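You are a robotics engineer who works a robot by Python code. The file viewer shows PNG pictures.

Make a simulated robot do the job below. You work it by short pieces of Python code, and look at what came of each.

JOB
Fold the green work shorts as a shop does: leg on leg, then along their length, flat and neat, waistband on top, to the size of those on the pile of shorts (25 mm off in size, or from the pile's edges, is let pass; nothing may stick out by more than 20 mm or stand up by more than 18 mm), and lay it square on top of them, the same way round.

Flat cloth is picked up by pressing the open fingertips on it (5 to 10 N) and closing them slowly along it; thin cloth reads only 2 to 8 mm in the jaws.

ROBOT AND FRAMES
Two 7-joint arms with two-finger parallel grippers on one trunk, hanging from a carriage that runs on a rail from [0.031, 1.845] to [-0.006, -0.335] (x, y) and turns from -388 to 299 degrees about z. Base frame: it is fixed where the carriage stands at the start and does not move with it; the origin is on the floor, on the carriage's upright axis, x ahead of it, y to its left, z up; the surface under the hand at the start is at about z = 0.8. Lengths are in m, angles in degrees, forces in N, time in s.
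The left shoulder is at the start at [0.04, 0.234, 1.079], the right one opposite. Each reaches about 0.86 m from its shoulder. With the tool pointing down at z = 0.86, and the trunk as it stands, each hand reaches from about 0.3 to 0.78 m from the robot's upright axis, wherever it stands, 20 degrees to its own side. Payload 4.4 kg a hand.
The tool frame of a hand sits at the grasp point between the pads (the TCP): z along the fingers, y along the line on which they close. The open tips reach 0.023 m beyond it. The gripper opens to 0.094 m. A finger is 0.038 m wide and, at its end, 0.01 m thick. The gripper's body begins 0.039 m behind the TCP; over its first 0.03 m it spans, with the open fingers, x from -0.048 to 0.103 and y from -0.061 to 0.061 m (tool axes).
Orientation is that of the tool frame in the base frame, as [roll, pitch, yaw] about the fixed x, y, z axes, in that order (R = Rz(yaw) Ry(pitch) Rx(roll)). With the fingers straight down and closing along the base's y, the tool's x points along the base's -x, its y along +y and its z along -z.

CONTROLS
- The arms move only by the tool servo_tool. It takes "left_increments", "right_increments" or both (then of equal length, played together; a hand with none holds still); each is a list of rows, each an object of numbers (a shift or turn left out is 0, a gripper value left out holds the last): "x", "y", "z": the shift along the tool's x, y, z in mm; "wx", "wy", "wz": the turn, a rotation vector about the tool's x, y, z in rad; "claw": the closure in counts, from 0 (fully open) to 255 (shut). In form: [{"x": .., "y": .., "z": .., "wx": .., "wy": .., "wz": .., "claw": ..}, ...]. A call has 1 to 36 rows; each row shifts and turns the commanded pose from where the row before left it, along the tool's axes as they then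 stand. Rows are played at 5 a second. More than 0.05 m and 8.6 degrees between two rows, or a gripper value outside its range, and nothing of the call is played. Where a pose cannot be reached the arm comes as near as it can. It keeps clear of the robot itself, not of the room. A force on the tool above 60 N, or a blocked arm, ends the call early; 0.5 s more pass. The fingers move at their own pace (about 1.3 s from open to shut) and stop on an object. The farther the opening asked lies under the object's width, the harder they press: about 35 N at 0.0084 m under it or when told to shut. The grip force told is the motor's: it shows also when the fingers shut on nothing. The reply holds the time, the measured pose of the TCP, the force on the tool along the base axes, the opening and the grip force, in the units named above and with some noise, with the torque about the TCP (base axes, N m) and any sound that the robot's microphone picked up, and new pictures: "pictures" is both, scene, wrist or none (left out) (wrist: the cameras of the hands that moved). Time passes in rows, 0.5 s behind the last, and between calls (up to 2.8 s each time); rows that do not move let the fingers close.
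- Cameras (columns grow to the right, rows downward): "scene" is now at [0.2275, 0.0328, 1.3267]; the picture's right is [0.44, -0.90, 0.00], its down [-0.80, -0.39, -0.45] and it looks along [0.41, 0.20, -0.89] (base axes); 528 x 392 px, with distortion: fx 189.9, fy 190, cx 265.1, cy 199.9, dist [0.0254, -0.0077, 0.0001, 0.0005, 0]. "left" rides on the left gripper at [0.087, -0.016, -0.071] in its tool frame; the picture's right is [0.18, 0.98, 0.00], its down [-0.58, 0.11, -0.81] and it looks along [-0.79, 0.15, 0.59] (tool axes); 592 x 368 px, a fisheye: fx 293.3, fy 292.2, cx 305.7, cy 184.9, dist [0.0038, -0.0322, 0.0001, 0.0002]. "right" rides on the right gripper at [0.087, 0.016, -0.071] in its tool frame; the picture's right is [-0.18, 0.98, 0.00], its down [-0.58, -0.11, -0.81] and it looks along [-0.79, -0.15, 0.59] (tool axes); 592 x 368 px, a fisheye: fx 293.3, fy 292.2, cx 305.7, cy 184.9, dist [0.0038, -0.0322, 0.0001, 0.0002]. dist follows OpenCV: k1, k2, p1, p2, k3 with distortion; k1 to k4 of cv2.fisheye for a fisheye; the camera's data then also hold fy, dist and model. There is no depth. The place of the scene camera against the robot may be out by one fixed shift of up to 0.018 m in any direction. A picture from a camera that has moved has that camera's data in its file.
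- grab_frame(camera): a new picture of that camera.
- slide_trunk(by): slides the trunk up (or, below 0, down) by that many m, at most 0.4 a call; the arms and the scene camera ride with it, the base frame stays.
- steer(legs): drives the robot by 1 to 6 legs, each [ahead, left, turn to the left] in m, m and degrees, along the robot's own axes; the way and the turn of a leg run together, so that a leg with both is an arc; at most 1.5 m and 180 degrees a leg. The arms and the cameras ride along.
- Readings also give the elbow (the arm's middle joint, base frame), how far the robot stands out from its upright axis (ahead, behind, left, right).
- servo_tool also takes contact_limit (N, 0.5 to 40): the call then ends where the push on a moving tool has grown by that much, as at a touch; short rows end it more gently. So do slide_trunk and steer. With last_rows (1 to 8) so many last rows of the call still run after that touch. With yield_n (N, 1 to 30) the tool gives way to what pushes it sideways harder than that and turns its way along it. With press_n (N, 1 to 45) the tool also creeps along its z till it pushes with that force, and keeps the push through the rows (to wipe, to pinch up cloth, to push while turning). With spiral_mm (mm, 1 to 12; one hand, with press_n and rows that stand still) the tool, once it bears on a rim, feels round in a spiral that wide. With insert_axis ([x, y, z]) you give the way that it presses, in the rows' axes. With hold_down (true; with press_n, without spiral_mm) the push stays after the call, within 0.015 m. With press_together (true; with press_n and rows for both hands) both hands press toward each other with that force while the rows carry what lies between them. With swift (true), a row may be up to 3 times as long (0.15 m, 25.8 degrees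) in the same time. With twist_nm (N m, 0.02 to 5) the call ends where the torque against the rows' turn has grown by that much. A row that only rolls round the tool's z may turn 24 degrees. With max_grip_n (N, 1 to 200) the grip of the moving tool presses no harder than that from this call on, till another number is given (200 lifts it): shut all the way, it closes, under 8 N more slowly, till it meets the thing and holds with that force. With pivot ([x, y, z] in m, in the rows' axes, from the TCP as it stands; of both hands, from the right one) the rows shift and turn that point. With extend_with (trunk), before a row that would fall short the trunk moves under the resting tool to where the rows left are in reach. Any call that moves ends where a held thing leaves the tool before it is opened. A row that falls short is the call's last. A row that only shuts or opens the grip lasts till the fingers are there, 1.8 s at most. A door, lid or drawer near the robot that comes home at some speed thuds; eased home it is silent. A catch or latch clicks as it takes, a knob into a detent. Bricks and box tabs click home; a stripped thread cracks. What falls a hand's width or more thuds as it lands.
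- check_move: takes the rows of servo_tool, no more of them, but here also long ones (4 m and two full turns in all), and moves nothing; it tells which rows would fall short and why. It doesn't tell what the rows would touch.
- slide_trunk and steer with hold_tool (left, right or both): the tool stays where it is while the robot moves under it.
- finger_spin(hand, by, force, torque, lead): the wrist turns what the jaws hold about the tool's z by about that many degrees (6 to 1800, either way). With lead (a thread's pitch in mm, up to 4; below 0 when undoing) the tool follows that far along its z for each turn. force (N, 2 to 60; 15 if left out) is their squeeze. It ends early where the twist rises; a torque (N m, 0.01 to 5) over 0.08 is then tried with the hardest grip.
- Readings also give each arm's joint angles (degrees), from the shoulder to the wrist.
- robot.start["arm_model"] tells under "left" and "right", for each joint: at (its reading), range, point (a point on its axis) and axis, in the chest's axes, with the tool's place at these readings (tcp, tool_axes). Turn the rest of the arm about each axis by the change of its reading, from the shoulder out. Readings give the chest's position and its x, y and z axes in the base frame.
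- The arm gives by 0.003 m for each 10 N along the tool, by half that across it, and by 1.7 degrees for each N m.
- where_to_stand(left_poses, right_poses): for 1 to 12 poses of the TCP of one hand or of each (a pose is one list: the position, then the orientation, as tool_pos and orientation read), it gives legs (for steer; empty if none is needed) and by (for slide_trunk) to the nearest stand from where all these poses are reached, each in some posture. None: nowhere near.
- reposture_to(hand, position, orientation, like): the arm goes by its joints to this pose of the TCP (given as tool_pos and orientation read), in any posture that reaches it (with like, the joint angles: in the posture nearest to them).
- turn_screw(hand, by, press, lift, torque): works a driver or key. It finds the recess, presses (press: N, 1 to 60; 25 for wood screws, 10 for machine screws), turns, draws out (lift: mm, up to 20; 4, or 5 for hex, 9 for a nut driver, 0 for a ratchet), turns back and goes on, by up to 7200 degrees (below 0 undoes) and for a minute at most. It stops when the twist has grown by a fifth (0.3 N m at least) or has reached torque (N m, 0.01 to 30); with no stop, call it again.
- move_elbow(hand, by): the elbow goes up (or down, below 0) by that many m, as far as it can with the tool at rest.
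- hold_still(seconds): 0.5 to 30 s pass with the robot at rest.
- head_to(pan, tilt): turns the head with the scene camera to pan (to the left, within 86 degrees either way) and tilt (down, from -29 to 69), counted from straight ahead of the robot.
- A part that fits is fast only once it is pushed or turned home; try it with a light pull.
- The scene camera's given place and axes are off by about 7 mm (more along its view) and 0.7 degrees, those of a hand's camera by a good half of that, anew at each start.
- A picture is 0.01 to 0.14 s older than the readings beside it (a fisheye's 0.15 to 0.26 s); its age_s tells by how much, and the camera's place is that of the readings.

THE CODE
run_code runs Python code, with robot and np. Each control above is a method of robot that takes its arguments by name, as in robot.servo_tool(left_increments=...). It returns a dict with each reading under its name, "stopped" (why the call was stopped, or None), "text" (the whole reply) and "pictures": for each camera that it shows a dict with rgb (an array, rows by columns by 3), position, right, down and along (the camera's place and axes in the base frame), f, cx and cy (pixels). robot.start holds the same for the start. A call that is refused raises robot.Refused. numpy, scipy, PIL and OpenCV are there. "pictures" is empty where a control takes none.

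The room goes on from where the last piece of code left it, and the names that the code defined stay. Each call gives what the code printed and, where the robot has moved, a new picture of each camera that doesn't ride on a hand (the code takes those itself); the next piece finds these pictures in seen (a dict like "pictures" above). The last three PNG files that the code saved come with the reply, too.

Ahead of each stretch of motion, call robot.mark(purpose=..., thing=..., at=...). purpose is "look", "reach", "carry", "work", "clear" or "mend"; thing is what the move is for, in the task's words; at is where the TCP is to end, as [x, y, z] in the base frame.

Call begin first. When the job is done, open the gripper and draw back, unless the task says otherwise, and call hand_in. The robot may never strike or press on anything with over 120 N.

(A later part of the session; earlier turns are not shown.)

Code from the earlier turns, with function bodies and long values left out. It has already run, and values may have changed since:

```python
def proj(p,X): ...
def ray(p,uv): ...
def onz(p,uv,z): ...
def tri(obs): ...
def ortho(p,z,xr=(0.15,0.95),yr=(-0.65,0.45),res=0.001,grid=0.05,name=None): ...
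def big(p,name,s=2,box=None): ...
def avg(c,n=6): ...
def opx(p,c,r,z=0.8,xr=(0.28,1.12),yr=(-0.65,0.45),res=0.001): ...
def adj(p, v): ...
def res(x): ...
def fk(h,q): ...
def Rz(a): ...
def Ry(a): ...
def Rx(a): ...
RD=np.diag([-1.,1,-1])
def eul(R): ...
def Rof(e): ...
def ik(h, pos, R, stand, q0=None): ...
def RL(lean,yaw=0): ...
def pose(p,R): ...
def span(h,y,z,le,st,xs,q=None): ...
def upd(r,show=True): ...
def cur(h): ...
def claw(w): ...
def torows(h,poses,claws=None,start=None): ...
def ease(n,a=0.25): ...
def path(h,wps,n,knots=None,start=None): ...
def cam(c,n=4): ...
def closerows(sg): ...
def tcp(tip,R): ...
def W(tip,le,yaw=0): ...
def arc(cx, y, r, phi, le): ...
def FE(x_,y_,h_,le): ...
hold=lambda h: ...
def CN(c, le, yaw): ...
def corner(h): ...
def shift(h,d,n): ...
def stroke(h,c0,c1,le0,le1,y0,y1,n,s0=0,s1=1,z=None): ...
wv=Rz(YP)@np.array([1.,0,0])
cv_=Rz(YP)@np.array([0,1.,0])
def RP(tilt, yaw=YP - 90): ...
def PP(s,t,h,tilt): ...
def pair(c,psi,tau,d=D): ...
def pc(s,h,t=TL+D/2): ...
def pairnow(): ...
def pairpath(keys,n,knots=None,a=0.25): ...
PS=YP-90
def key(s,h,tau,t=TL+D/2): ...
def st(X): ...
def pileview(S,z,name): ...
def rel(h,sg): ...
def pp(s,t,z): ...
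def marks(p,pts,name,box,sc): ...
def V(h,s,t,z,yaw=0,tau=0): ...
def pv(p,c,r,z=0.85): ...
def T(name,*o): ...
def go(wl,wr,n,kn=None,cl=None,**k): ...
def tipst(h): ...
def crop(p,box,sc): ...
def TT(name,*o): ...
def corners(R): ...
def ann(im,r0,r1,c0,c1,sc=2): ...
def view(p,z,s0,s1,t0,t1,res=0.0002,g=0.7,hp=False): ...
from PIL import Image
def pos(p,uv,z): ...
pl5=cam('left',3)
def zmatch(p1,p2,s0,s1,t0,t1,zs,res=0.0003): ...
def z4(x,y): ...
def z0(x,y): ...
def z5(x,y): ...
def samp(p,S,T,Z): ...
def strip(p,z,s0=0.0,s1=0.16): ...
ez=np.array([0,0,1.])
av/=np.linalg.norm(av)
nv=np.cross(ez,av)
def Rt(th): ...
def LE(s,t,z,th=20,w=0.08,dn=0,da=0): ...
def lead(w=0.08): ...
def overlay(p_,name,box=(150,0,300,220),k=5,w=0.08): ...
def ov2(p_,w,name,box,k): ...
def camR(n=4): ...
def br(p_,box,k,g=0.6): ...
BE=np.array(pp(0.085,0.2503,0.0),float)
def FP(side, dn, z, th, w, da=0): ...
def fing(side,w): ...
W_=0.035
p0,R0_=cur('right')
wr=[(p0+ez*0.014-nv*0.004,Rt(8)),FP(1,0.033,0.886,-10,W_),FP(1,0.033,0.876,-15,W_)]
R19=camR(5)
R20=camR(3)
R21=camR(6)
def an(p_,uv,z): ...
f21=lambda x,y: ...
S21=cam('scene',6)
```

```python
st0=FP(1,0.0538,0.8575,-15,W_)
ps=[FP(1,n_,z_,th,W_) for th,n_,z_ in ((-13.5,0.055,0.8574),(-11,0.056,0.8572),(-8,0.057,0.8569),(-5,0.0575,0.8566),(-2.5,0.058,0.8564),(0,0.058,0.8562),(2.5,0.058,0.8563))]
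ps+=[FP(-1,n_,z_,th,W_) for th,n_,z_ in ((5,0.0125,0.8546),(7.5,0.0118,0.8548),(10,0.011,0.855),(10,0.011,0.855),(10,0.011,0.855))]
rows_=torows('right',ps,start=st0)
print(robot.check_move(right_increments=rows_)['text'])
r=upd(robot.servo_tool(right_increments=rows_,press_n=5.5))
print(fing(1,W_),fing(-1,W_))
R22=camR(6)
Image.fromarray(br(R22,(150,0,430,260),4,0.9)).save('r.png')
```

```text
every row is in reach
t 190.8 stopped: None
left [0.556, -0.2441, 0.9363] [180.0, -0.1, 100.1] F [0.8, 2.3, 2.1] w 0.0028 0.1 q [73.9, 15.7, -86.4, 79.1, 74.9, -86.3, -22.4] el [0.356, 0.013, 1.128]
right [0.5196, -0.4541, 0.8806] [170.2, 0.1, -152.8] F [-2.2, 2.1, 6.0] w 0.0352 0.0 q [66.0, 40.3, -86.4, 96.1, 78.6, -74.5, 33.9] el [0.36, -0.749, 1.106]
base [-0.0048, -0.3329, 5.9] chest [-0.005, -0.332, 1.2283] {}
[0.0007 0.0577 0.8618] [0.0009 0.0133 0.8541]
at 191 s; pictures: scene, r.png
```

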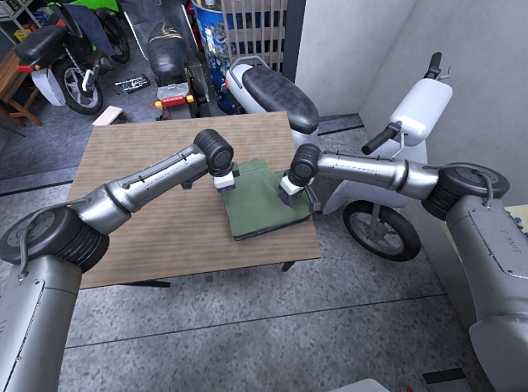

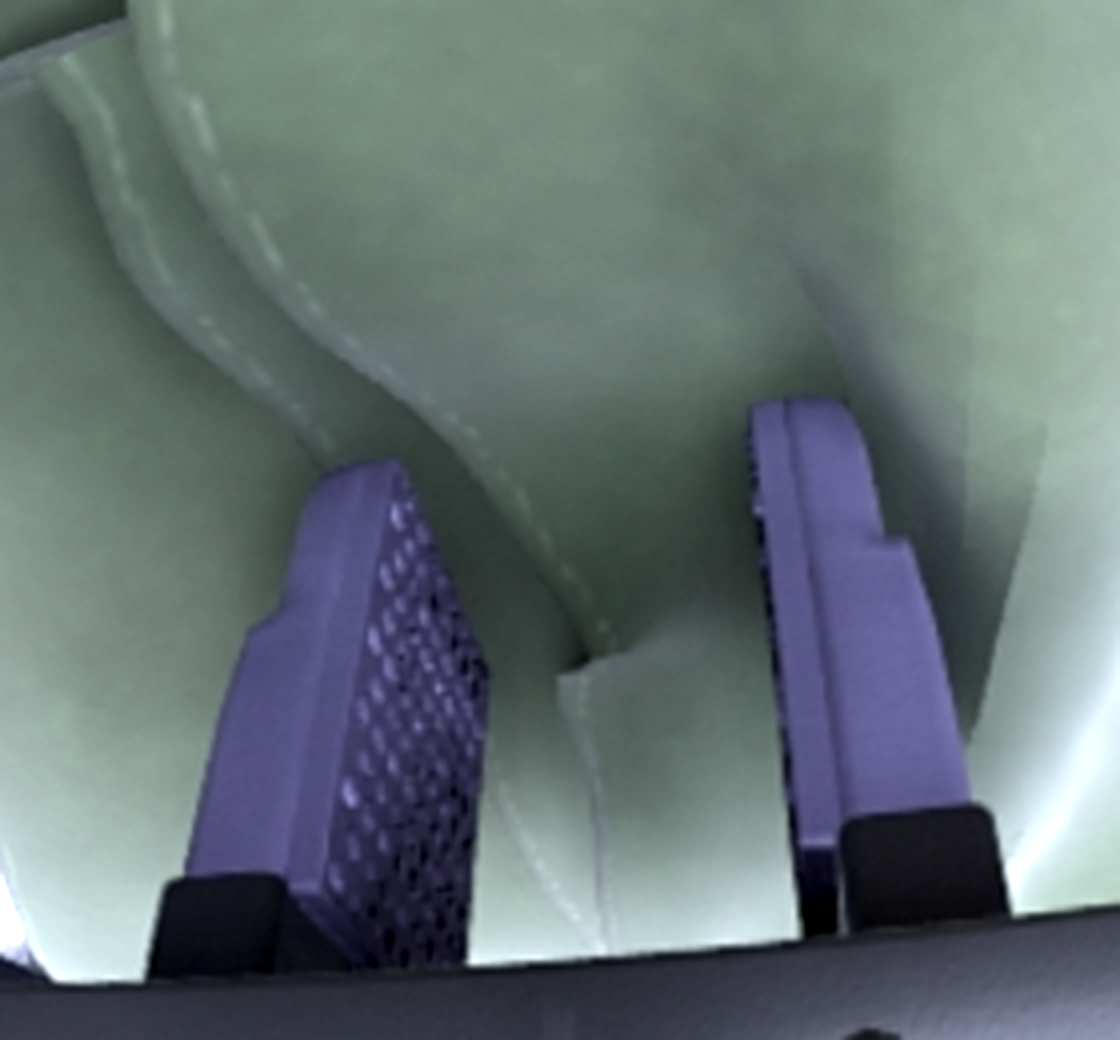

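```python
robot.mark(purpose='mend',thing='the green work shorts',at=[float(x) for x in FP(-1,0.006,0.854,7,W_,da=-0.021)[0]])
S22=cam('scene',6)
st0=FP(-1,0.0133,0.8541,10,W_)
n=7
ps=[FP(-1,0.0133-0.005*(i+1)/n,0.8541,10-3*min(1,(i+1)/3),W_,da=-0.012*(i+1)/n) for i in range(n)]
r=upd(robot.servo_tool(right_increments=torows('right',ps,start=st0),press_n=6))
print(fing(1,W_),fing(-1,W_))
R23=camR(6); S23=cam('scene',6)
Image.fromarray(br(R23,(130,0,430,260),4,0.9)).save('r.png')
Image.fromarray(np.hstack([view(q,0.856,-0.04,0.31,-0.04,0.33,res=0.0005) for q in (S22,S23)])).save('pv_now.png')
```

```text
t 192.7 stopped: None
left [0.5566, -0.2436, 0.9366] [180.0, -0.1, 100.1] F [0.8, 2.3, 2.1] w 0.0028 0.0 q [73.9, 15.7, -86.4, 79.1, 74.9, -86.3, -22.5] el [0.356, 0.013, 1.128]
right [0.5122, -0.4616, 0.8797] [172.9, 0.3, -152.6] F [1.3, 1.6, 5.8] w 0.0354 0.1 q [66.2, 41.4, -87.3, 98.7, 75.9, -75.4, 36.0] el [0.357, -0.755, 1.108]
base [-0.0048, -0.3329, 5.9] chest [-0.0046, -0.3316, 1.2283] {}
[-0.0093  0.0534  0.8597] [-0.0089  0.0088  0.8541]
at 193 s; pictures: scene, r.png, pv_now.png
```

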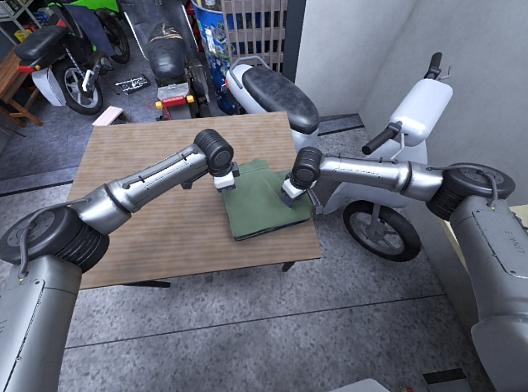

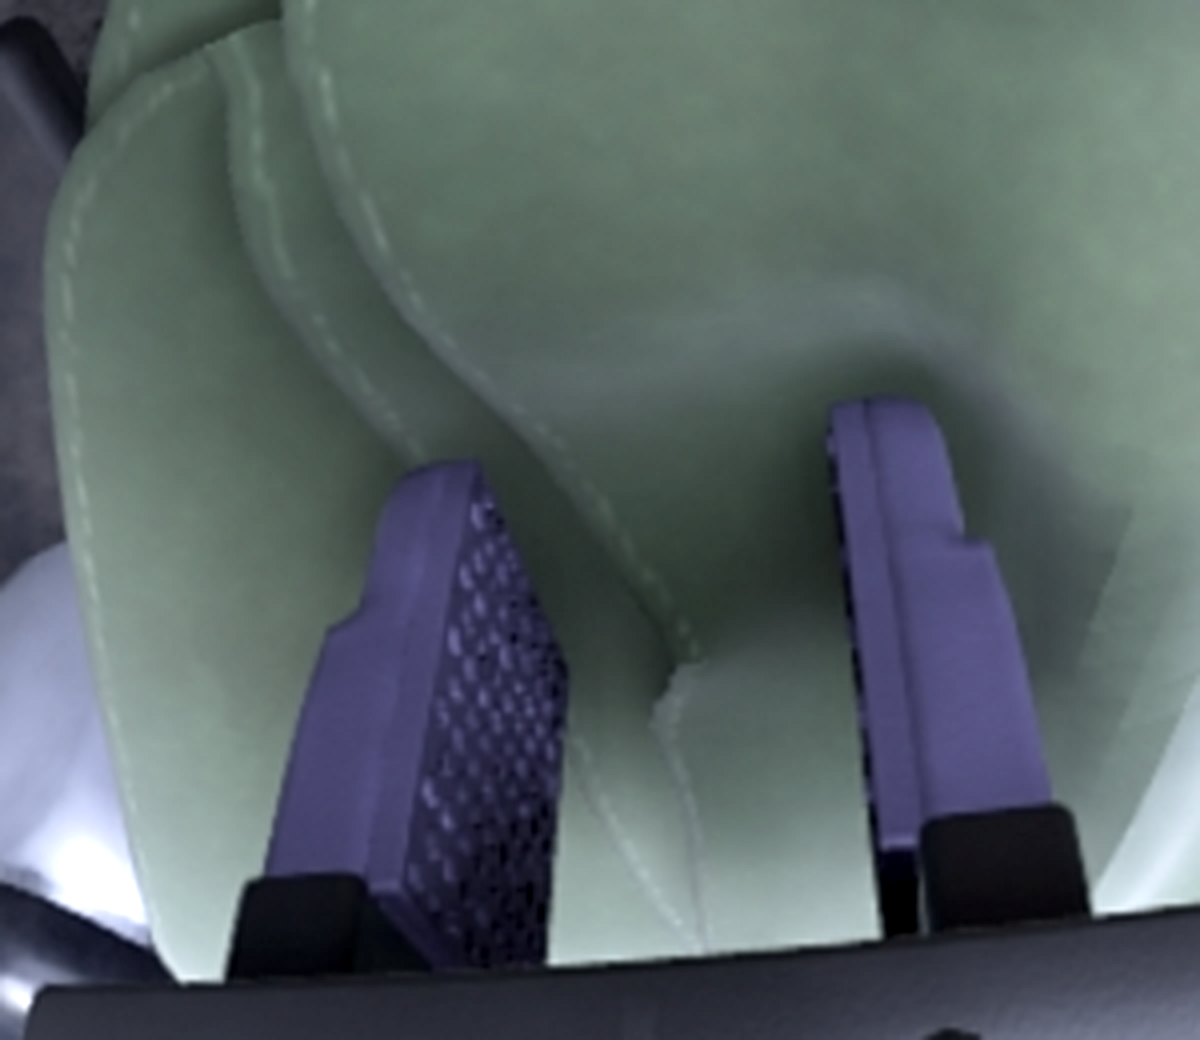

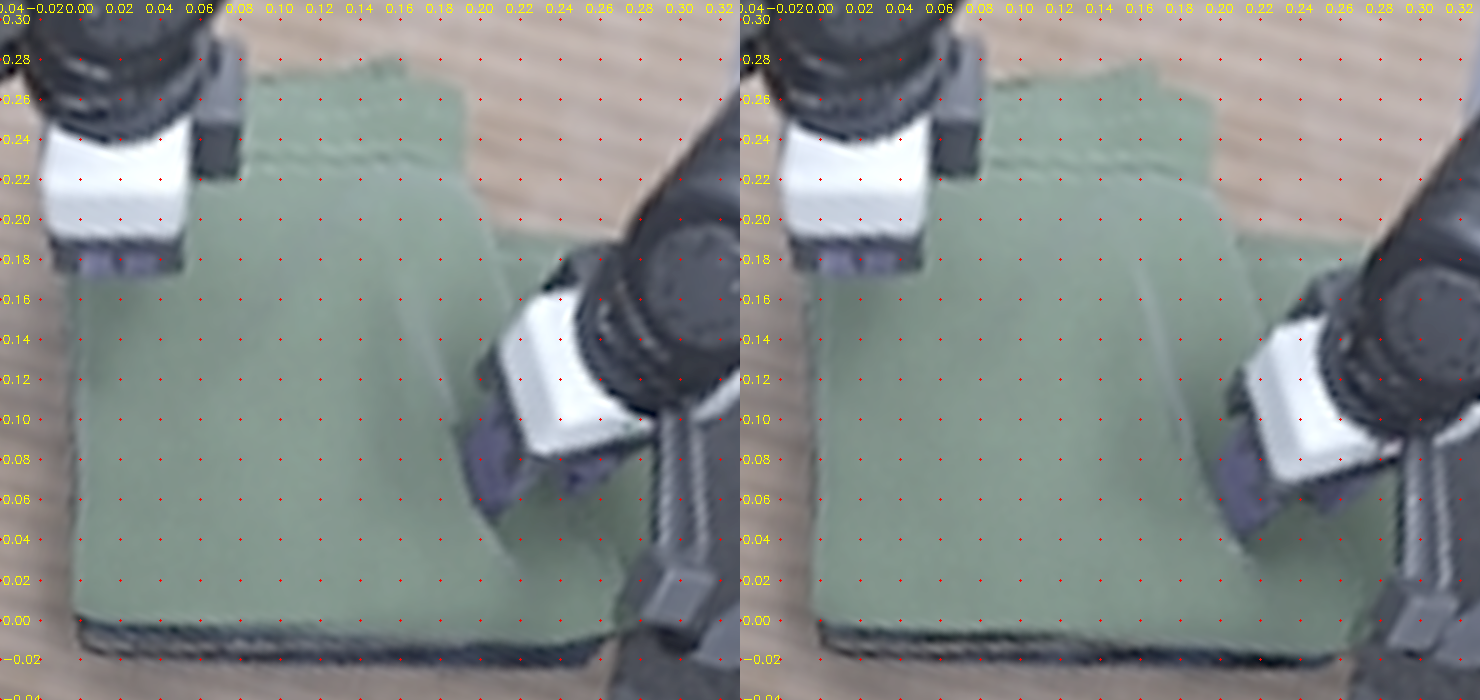

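```python
st0=FP(-1,0.0088,0.8541,7,W_,da=-0.009)
n=7
ps=[FP(-1,0.0088-0.003*(i+1)/n,0.8541,7+3*(i+1)/n,W_,da=-0.009-0.012*(i+1)/n) for i in range(n)]
r=upd(robot.servo_tool(right_increments=torows('right',ps,start=st0),press_n=6))
print(fing(1,W_),fing(-1,W_))
R24=camR(6); S24=cam('scene',6); L24=cam('left',4)
Image.fromarray(br(R24,(130,0,430,260),3,0.9)).save('r.png')
Image.fromarray(np.hstack([view(q,0.856,-0.04,0.31,-0.04,0.33,res=0.0005) for q in (S23,S24)])).save('pv_now.png')
Image.fromarray(np.hstack([view(q,0.855,-0.03,0.31,-0.04,0.20,res=0.0004) for q in (pl5,L24)])).save('l.png')
```

```text
t 195.2 stopped: None
left [0.5569, -0.2435, 0.9368] [180.0, -0.1, 100.1] F [0.8, 1.4, 2.1] w 0.0028 0.1 q [73.9, 15.7, -86.4, 79.1, 74.9, -86.3, -22.5] el [0.356, 0.013, 1.128]
right [0.5042, -0.4701, 0.8801] [170.3, 0.4, -152.7] F [2.2, 2.1, 6.5] w 0.0353 0.0 q [65.1, 43.7, -86.4, 100.3, 77.6, -74.0, 34.7] el [0.348, -0.768, 1.107]
base [-0.0048, -0.3329, 5.9] chest [-0.0044, -0.3316, 1.2283] {}
[-0.0202  0.0503  0.8612] [-0.0199  0.006   0.8536]
at 198 s; pictures: scene, r.png, pv_now.png, l.png
```

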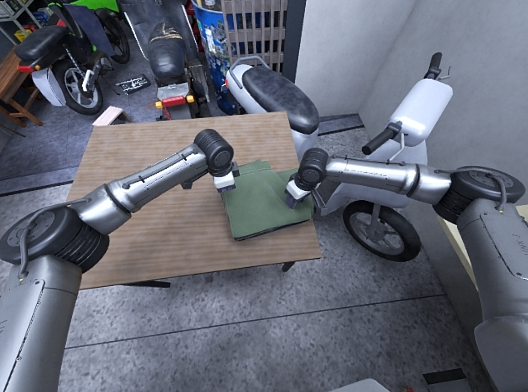

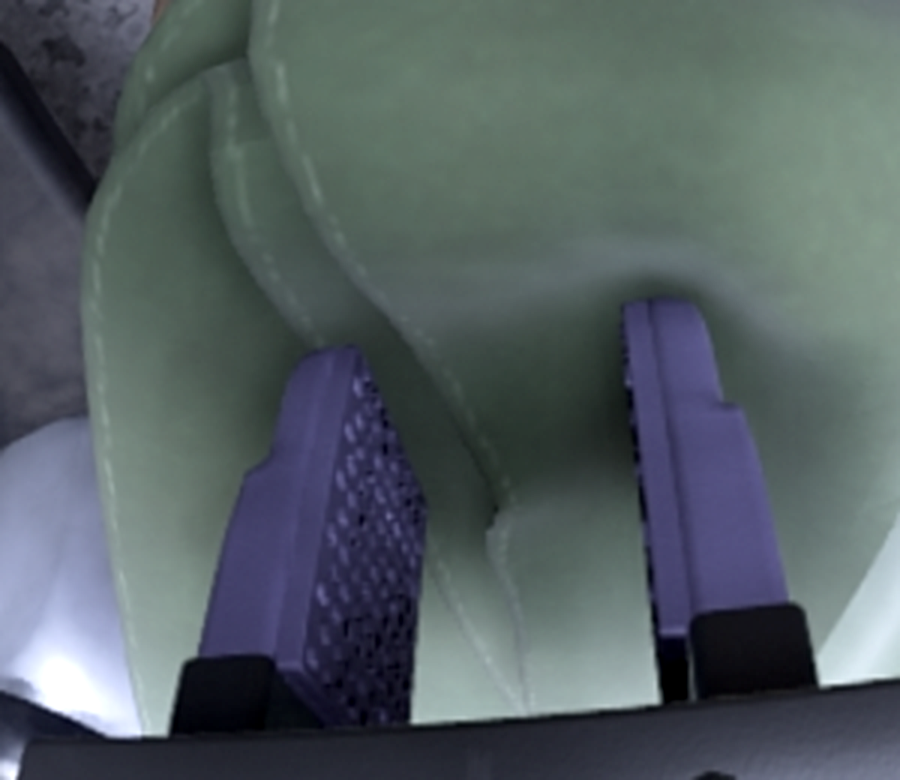

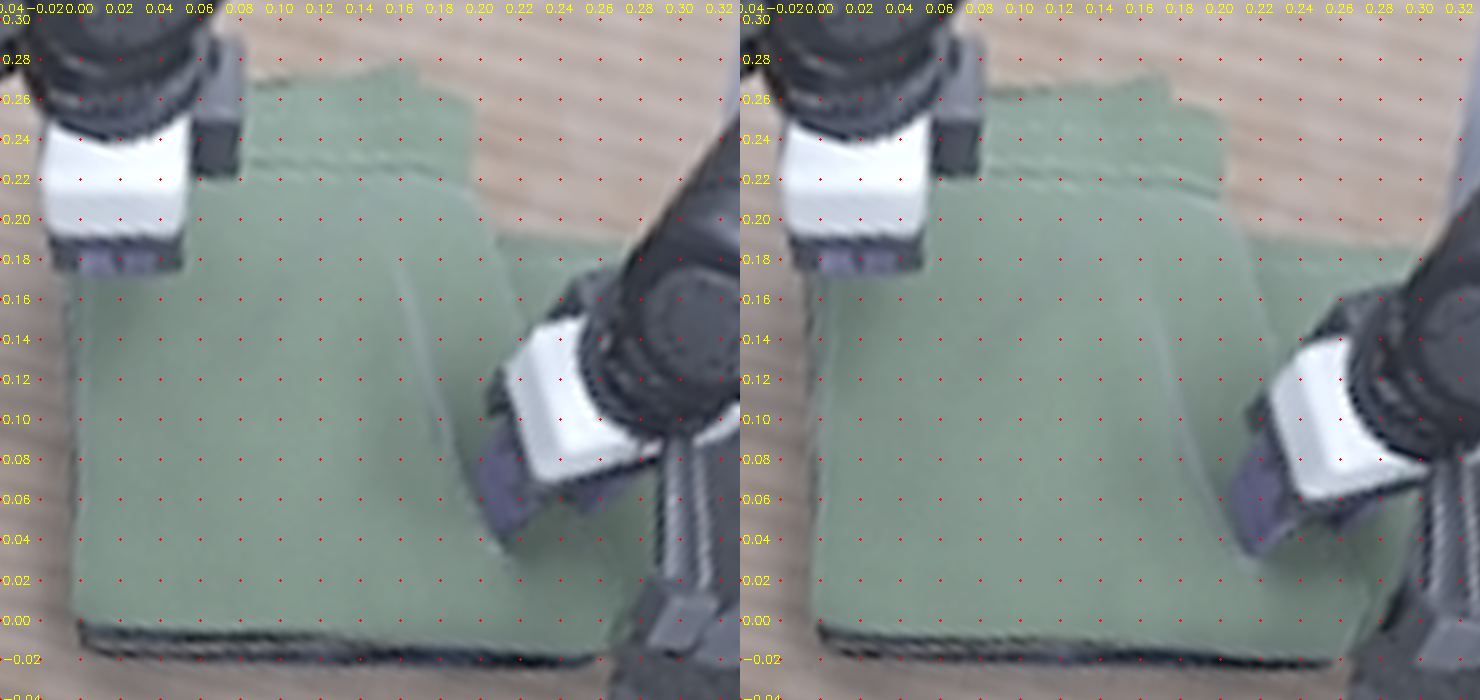

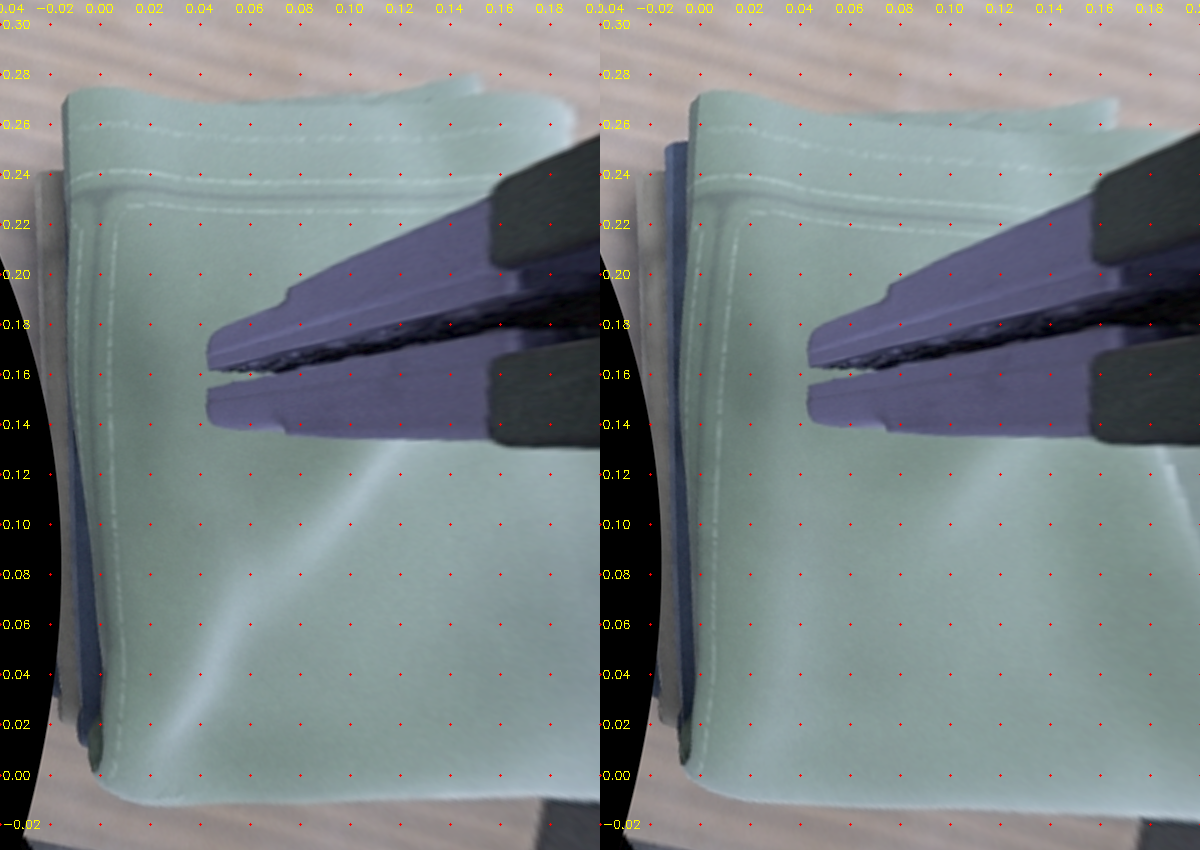

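```python
robot.mark(purpose='mend',thing='the green work shorts',at=[float(x) for x in FP(1,0.033,0.857,-10,W_,da=-0.008)[0]])
st0=FP(-1,0.006,0.8536,10,W_,da=-0.020)
d0=-0.019
ps=[FP(-1,0.006,0.8537,7,W_,da=-0.0195),FP(-1,0.006,0.8539,4,W_,da=d0),FP(1,0.051,0.8562,1.5,W_,da=d0),FP(1,0.051,0.8563,-2,W_,da=d0),FP(1,0.051,0.8566,-6,W_,da=d0),FP(1,0.051,0.857,-10,W_,da=d0)]
n=8
ps+=[FP(1,0.051-0.020*(i+1)/n,0.857,-10,W_,da=d0+0.012*(i+1)/n) for i in range(n)]
r=upd(robot.servo_tool(right_increments=torows('right',ps,start=st0),press_n=5))
print(fing(1,W_),fing(-1,W_))
R25=camR(6); S25=cam('scene',6)
Image.fromarray(br(R25,(130,0,430,260),3,0.9)).save('r.png')
Image.fromarray(np.hstack([view(q,0.856,-0.04,0.31,-0.04,0.33,res=0.0005) for q in (S24,S25)])).save('pv_now.png')
```

```text
t 200.9 stopped: None
left [0.5556, -0.2437, 0.9362] [-179.9, -0.1, 100.1] F [0.4, 1.9, 1.4] w 0.0028 0.1 q [73.9, 15.7, -86.4, 79.1, 74.9, -86.3, -22.4] el [0.356, 0.013, 1.128]
right [0.517, -0.4755, 0.8844] [-170.6, 0.0, -152.8] F [-3.1, 0.8, 3.7] w 0.0358 0.6 q [69.4, 38.9, -91.9, 101.0, 64.2, -85.3, 43.9] el [0.37, -0.741, 1.118]
base [-0.0048, -0.3329, 5.9] chest [-0.0054, -0.3317, 1.2283] {}
[-0.0113  0.0321  0.858 ] [-0.0111 -0.0123  0.8654]
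at 201 s; pictures: scene, r.png, pv_now.png
```

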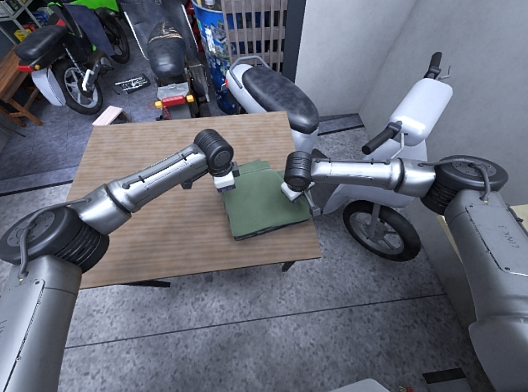

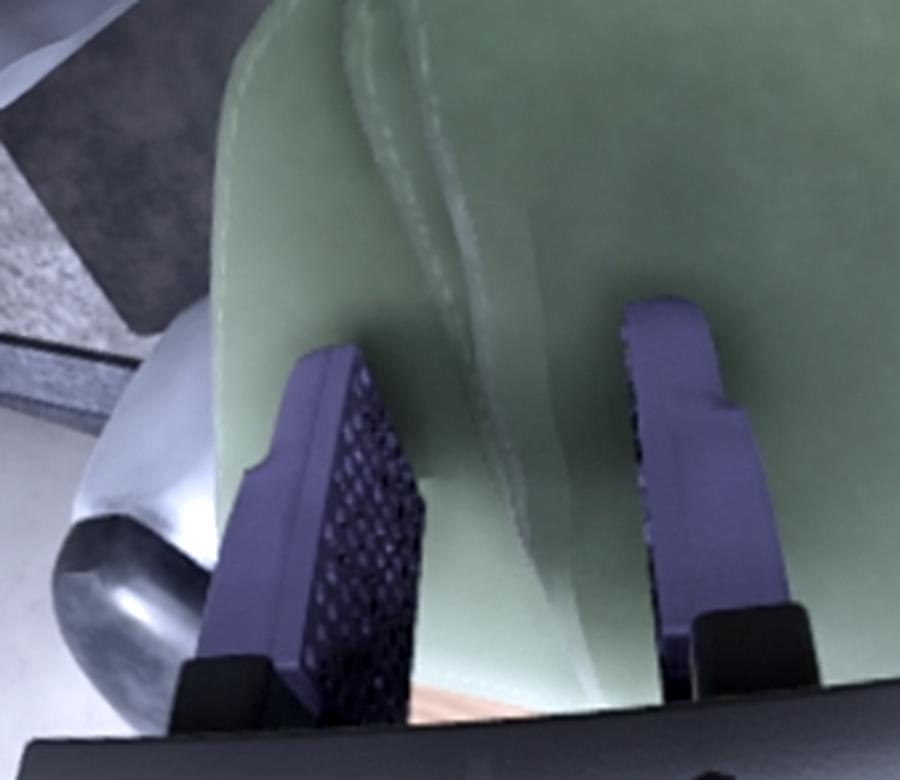

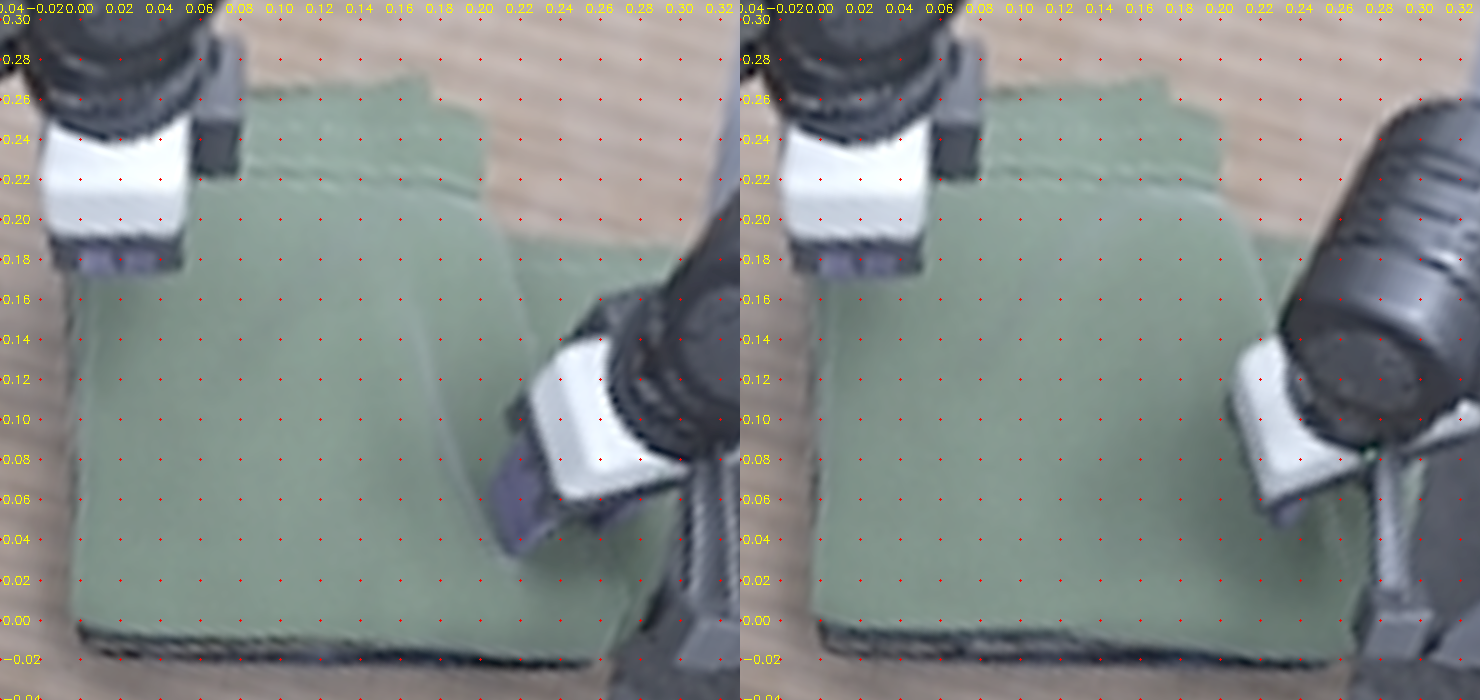

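```python
def VN(s,t,z,yaw=0):
    # right hand upright, camera on the near side
    R=Rz(PS-90+yaw)@RD
    return (tcp(pp(s,t,z),R),R)
print(np.round(VN(0,0,0)[1],2),np.round(Rt(0),2))
robot.mark(purpose='reach',thing='the green work shorts',at=[float(x) for x in VN(0.228,0.174,0.857)[0]])
p0,R0_=cur('right')
wr=[(p0+ez*0.025,Rt(-7)),VN(0.16,0.195,0.895,8),VN(0.226,0.175,0.884,4),VN(0.228,0.174,0.862,4)]
wl=[V('left',0.17,0.024,0.911),V('left',0.21,0.034,0.90),V('left',0.241,0.041,0.884),V('left',0.243,0.042,0.862)]
kn_=np.array([0,0.2,0.5,0.78,1.0]);n=14
a=dict(left_increments=torows('left',path('left',wl,n,kn_)),right_increments=torows('right',path('right',wr,n,kn_),[None,None,None]+[255]*(n-3)))
print(robot.check_move(**a)['text'])
```

```text
[[ 0.98  0.18  0.  ]
 [ 0.18 -0.98  0.  ]
 [ 0.    0.   -1.  ]] [[-0.89 -0.45 -0.  ]
 [-0.45  0.89  0.  ]
 [-0.    0.   -1.  ]]
every row is in reach
at 201 s; pictures: scene
```

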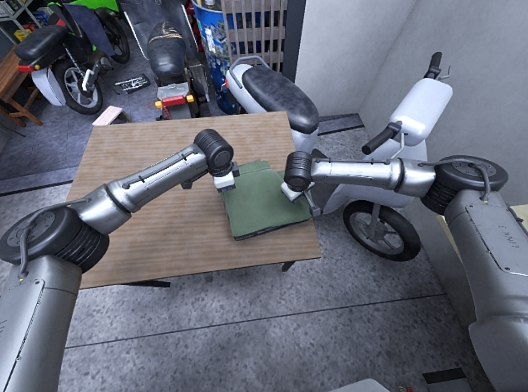

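```python
def VN(s,t,z,yaw=0):
    R=Rz(PS+90+yaw)@RD
    return (tcp(pp(s,t,z),R),R)
assert VN(0,0,0,16.4)[1][:,0]@Rt(0)[:,0]>0.999
wr=[(p0+ez*0.025,Rt(-7)),VN(0.16,0.195,0.895,11),VN(0.226,0.175,0.884,6),VN(0.228,0.174,0.862,6)]
a=dict(left_increments=torows('left',path('left',wl,n,kn_)),right_increments=torows('right',path('right',wr,n,kn_),[None,None,None]+[255]*(n-3)))
c_=robot.check_move(**a)['text'];print(c_)
assert c_.startswith('every')
r=upd(robot.servo_tool(**a))
print(tipst('left'),tipst('right'))
R26=camR(4); L26=cam('left',4); S26=cam('scene',6)
im=np.vstack([L26['rgb'],R26['rgb']]).astype(np.uint8)
Image.fromarray(im).resize((im.shape[1]*2,im.shape[0]*2),Image.BICUBIC).save('hands.png')
Image.fromarray(np.hstack([view(q,0.856,-0.04,0.31,-0.04,0.33,res=0.0005) for q in (S25,S26)])).save('pv_now.png')
```

```text
every row is in reach
t 204.0 stopped: None
left [0.6508, -0.2487, 0.8853] [179.8, 0.0, 100.6] F [0.7, 1.2, 1.6] w 0.0028 0.1 q [72.1, -1.2, -84.7, 37.9, 74.4, -79.2, -45.6] el [0.369, -0.097, 1.115]
right [0.6603, -0.383, 0.8828] [-179.6, -0.1, -163.5] F [-1.1, -0.5, 0.7] w 0.0 27.4 q [71.2, 14.4, -84.7, 53.4, 74.7, -80.0, 29.0] el [0.415, -0.588, 1.111]
base [-0.0048, -0.3329, 5.9] chest [-0.0054, -0.3319, 1.2274] {}
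[0.2433 0.0417 0.8623] [0.2281 0.1757 0.8598]
at 204 s; pictures: scene, hands.png, pv_now.png
```

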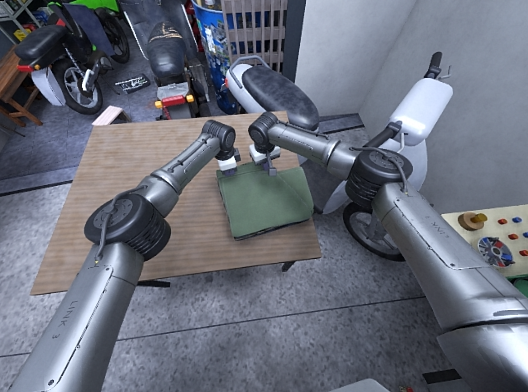

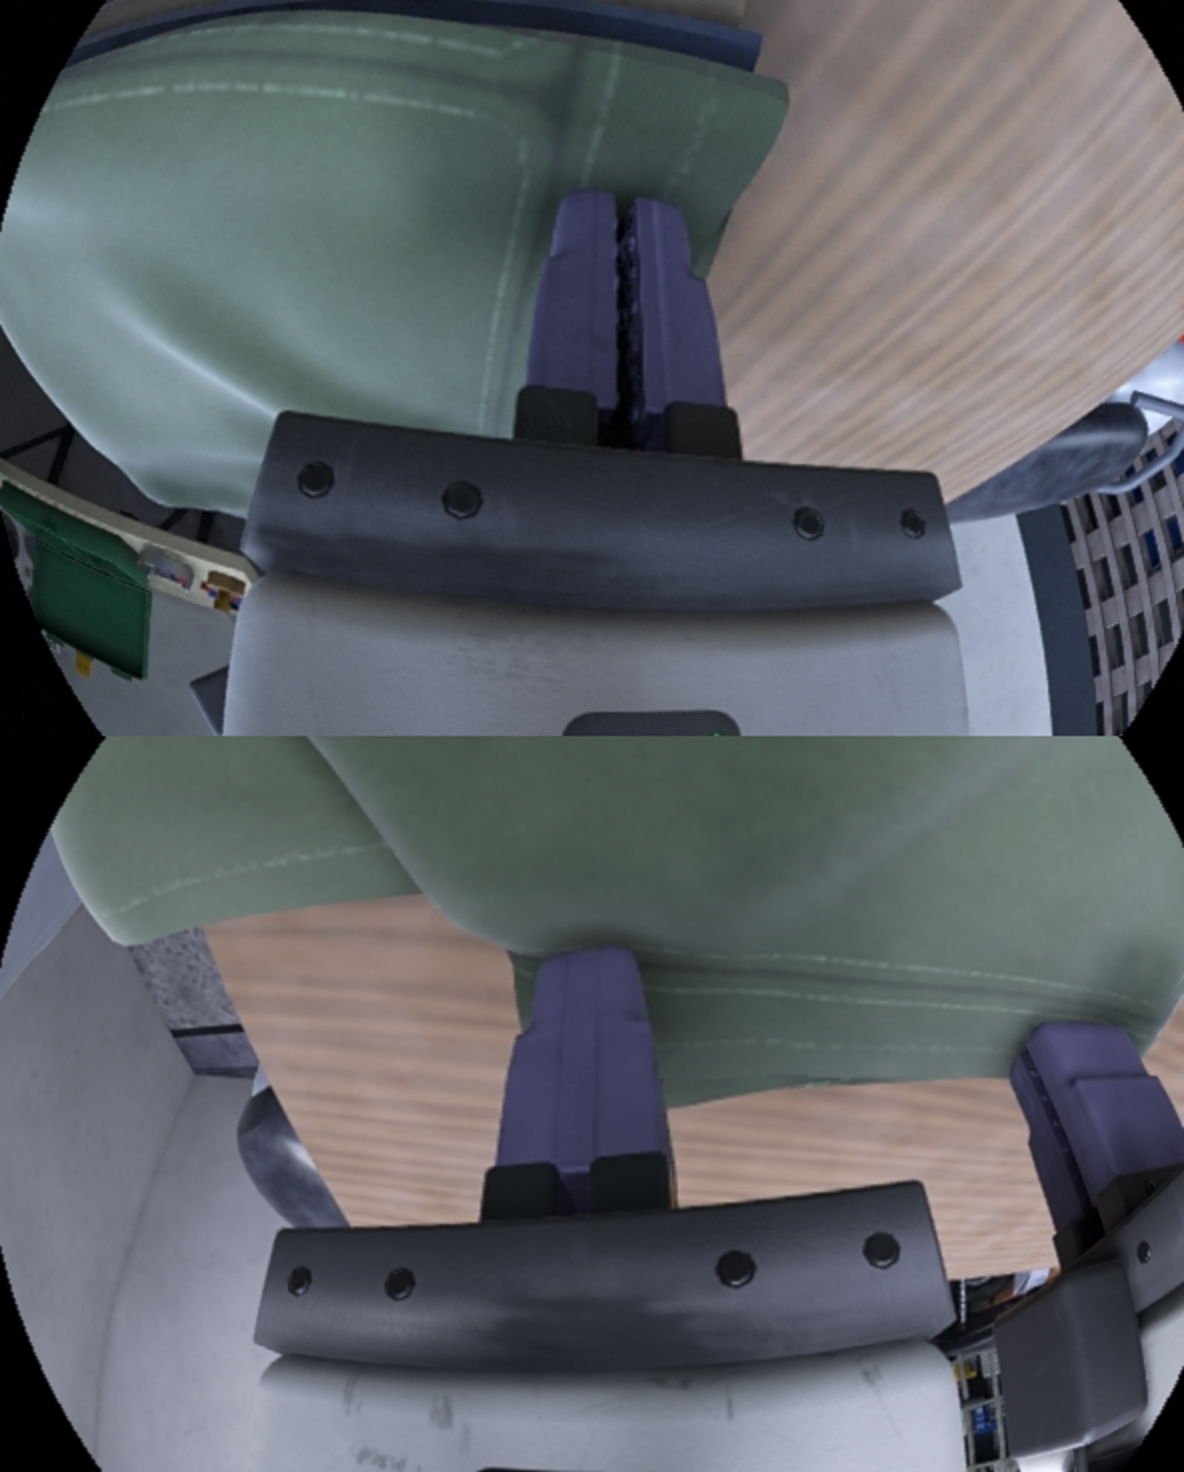

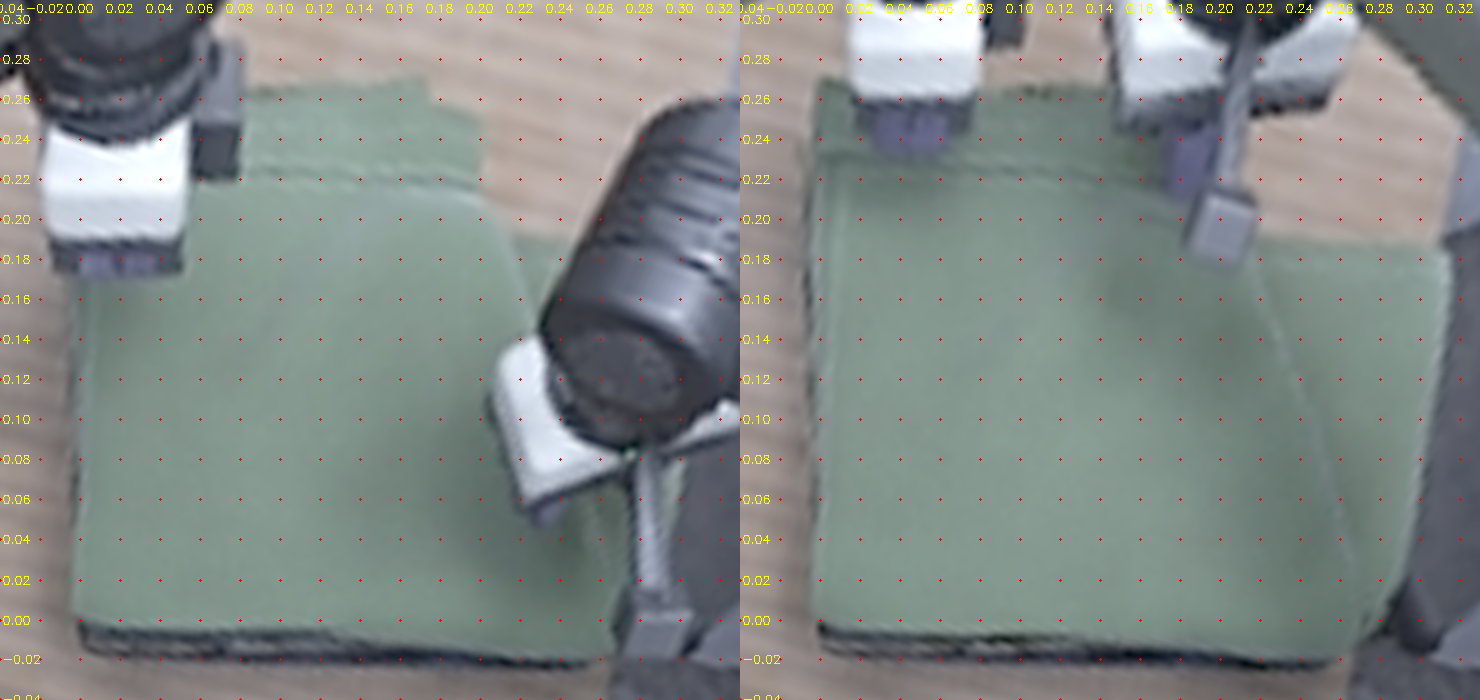

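```python
robot.mark(purpose='work',thing='the green work shorts',at=[float(x) for x in VN(0.248,0.158,0.855)[0]])
r=upd(robot.servo_tool(left_increments=shift('left',-ez*0.004,6),right_increments=shift('right',-ez*0.002,6),press_n=5))
print(tipst('left'),tipst('right'))
r=upd(robot.servo_tool(left_increments=shift('left',wv*0.003+cv_*0.012,7),right_increments=shift('right',wv*0.015+cv_*0.011,7),press_n=5))
print(tipst('left'),tipst('right'))
R27=camR(4); L27=cam('left',4); S27=cam('scene',6)
im=np.vstack([L27['rgb'],R27['rgb']]).astype(np.uint8)
Image.fromarray(im).resize((im.shape[1]*2,im.shape[0]*2),Image.BICUBIC).save('hands.png')
Image.fromarray(np.hstack([view(q,0.856,-0.04,0.31,-0.04,0.33,res=0.0005) for q in (S26,S27)])).save('pv_now.png')
```

```text
t 205.5 stopped: None
left [0.6514, -0.2487, 0.8785] [179.8, 0.1, 100.6] F [-1.0, 2.4, 5.5] w 0.003 0.2 q [71.6, -1.8, -84.7, 36.3, 74.2, -78.5, -46.4] el [0.368, -0.101, 1.113]
right [0.6611, -0.3829, 0.877] [-179.6, -0.1, -163.5] F [-3.8, -2.3, 7.3] w 0.0 27.6 q [70.8, 14.0, -84.6, 52.3, 74.4, -79.5, 28.4] el [0.414, -0.585, 1.108]
base [-0.0048, -0.3329, 5.9] chest [-0.0052, -0.3319, 1.2276] {}
[0.2439 0.0419 0.8555] [0.2289 0.1757 0.854 ]
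t 207.3 stopped: None
left [0.6521, -0.239, 0.8785] [179.8, 0.3, 100.6] F [-0.6, -2.1, 5.6] w 0.0029 0.1 q [71.5, -0.2, -84.3, 37.9, 74.1, -78.6, -46.6] el [0.368, -0.091, 1.111]
right [0.6735, -0.3706, 0.877] [-179.5, -0.2, -163.5] F [-4.0, -2.9, 3.4] w 0.0 27.3 q [71.2, 9.7, -84.1, 44.8, 74.7, -79.2, 25.1] el [0.416, -0.557, 1.11]
base [-0.0048, -0.3329, 5.9] chest [-0.005, -0.3324, 1.2274] {}
[0.2464 0.0326 0.8555] [0.2433 0.1659 0.854 ]
at 207 s; pictures: scene, hands.png, pv_now.png
```

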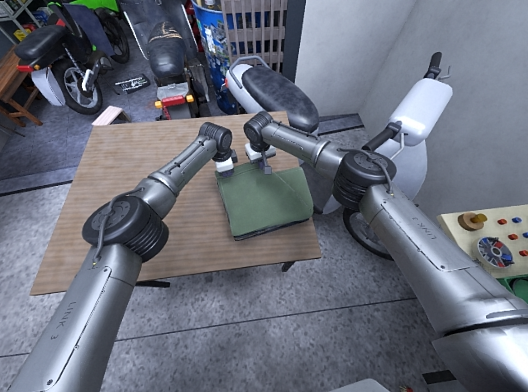

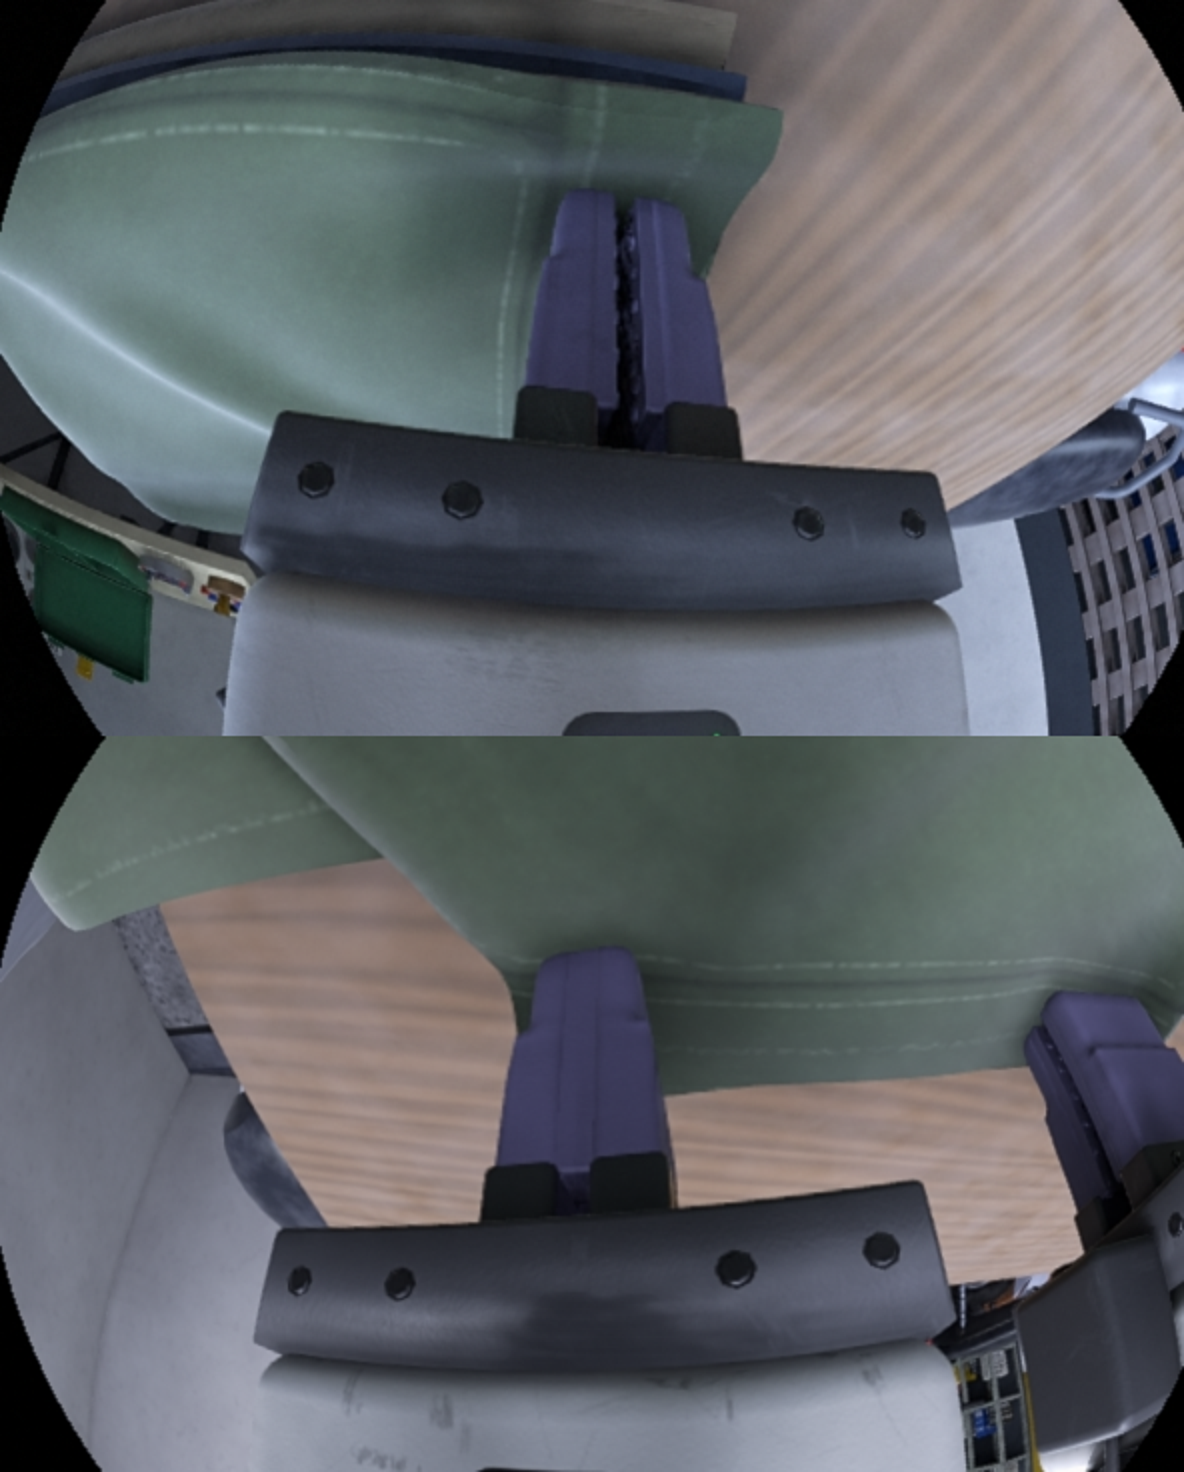

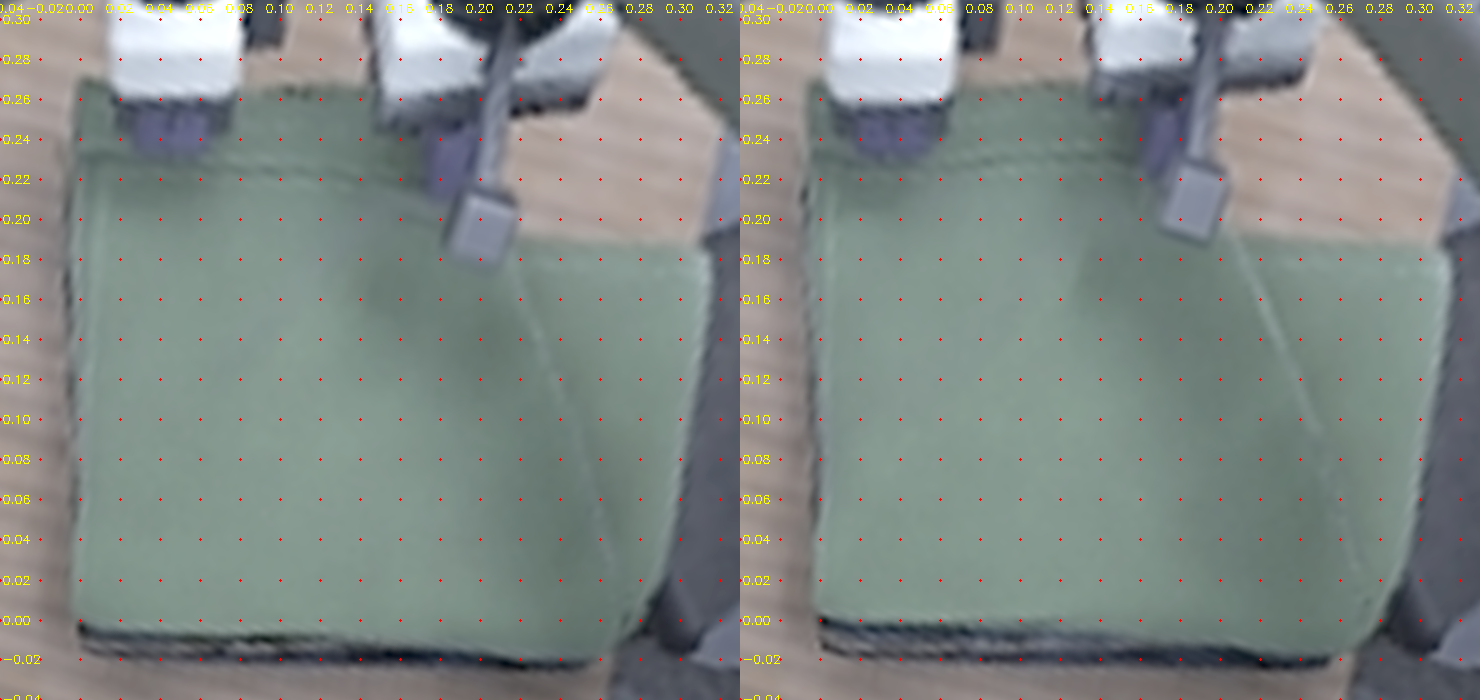

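```python
r=upd(robot.servo_tool(left_increments=shift('left',wv*0.002+cv_*0.007,5),right_increments=shift('right',wv*0.007+cv_*0.007,5),press_n=5))
print(tipst('left'),tipst('right'))
R28=camR(4); L28=cam('left',4); S28=cam('scene',6)
im=np.vstack([L28['rgb'],R28['rgb']]).astype(np.uint8)
Image.fromarray(im).resize((im.shape[1]*2,im.shape[0]*2),Image.BICUBIC).save('hands.png')
Image.fromarray(np.hstack([view(q,0.856,-0.04,0.31,-0.04,0.33,res=0.0005) for q in (S27,S28)])).save('pv_now.png')
```

```text
t 208.8 stopped: None
left [0.6524, -0.231, 0.8789] [179.8, 0.2, 100.5] F [0.9, -1.6, 3.0] w 0.0028 0.0 q [71.5, 0.8, -84.2, 38.7, 74.0, -78.7, -46.9] el [0.368, -0.084, 1.111]
right [0.6795, -0.3626, 0.8771] [-179.5, -0.2, -163.5] F [-5.1, -3.6, 4.3] w 0.0 27.1 q [71.5, 7.1, -83.8, 40.2, 74.8, -78.9, 23.1] el [0.416, -0.539, 1.112]
base [-0.0048, -0.3329, 5.9] chest [-0.0051, -0.3323, 1.2274] {}
[0.2481 0.0247 0.8559] [0.2507 0.1592 0.8541]
at 209 s; pictures: scene, hands.png, pv_now.png
```

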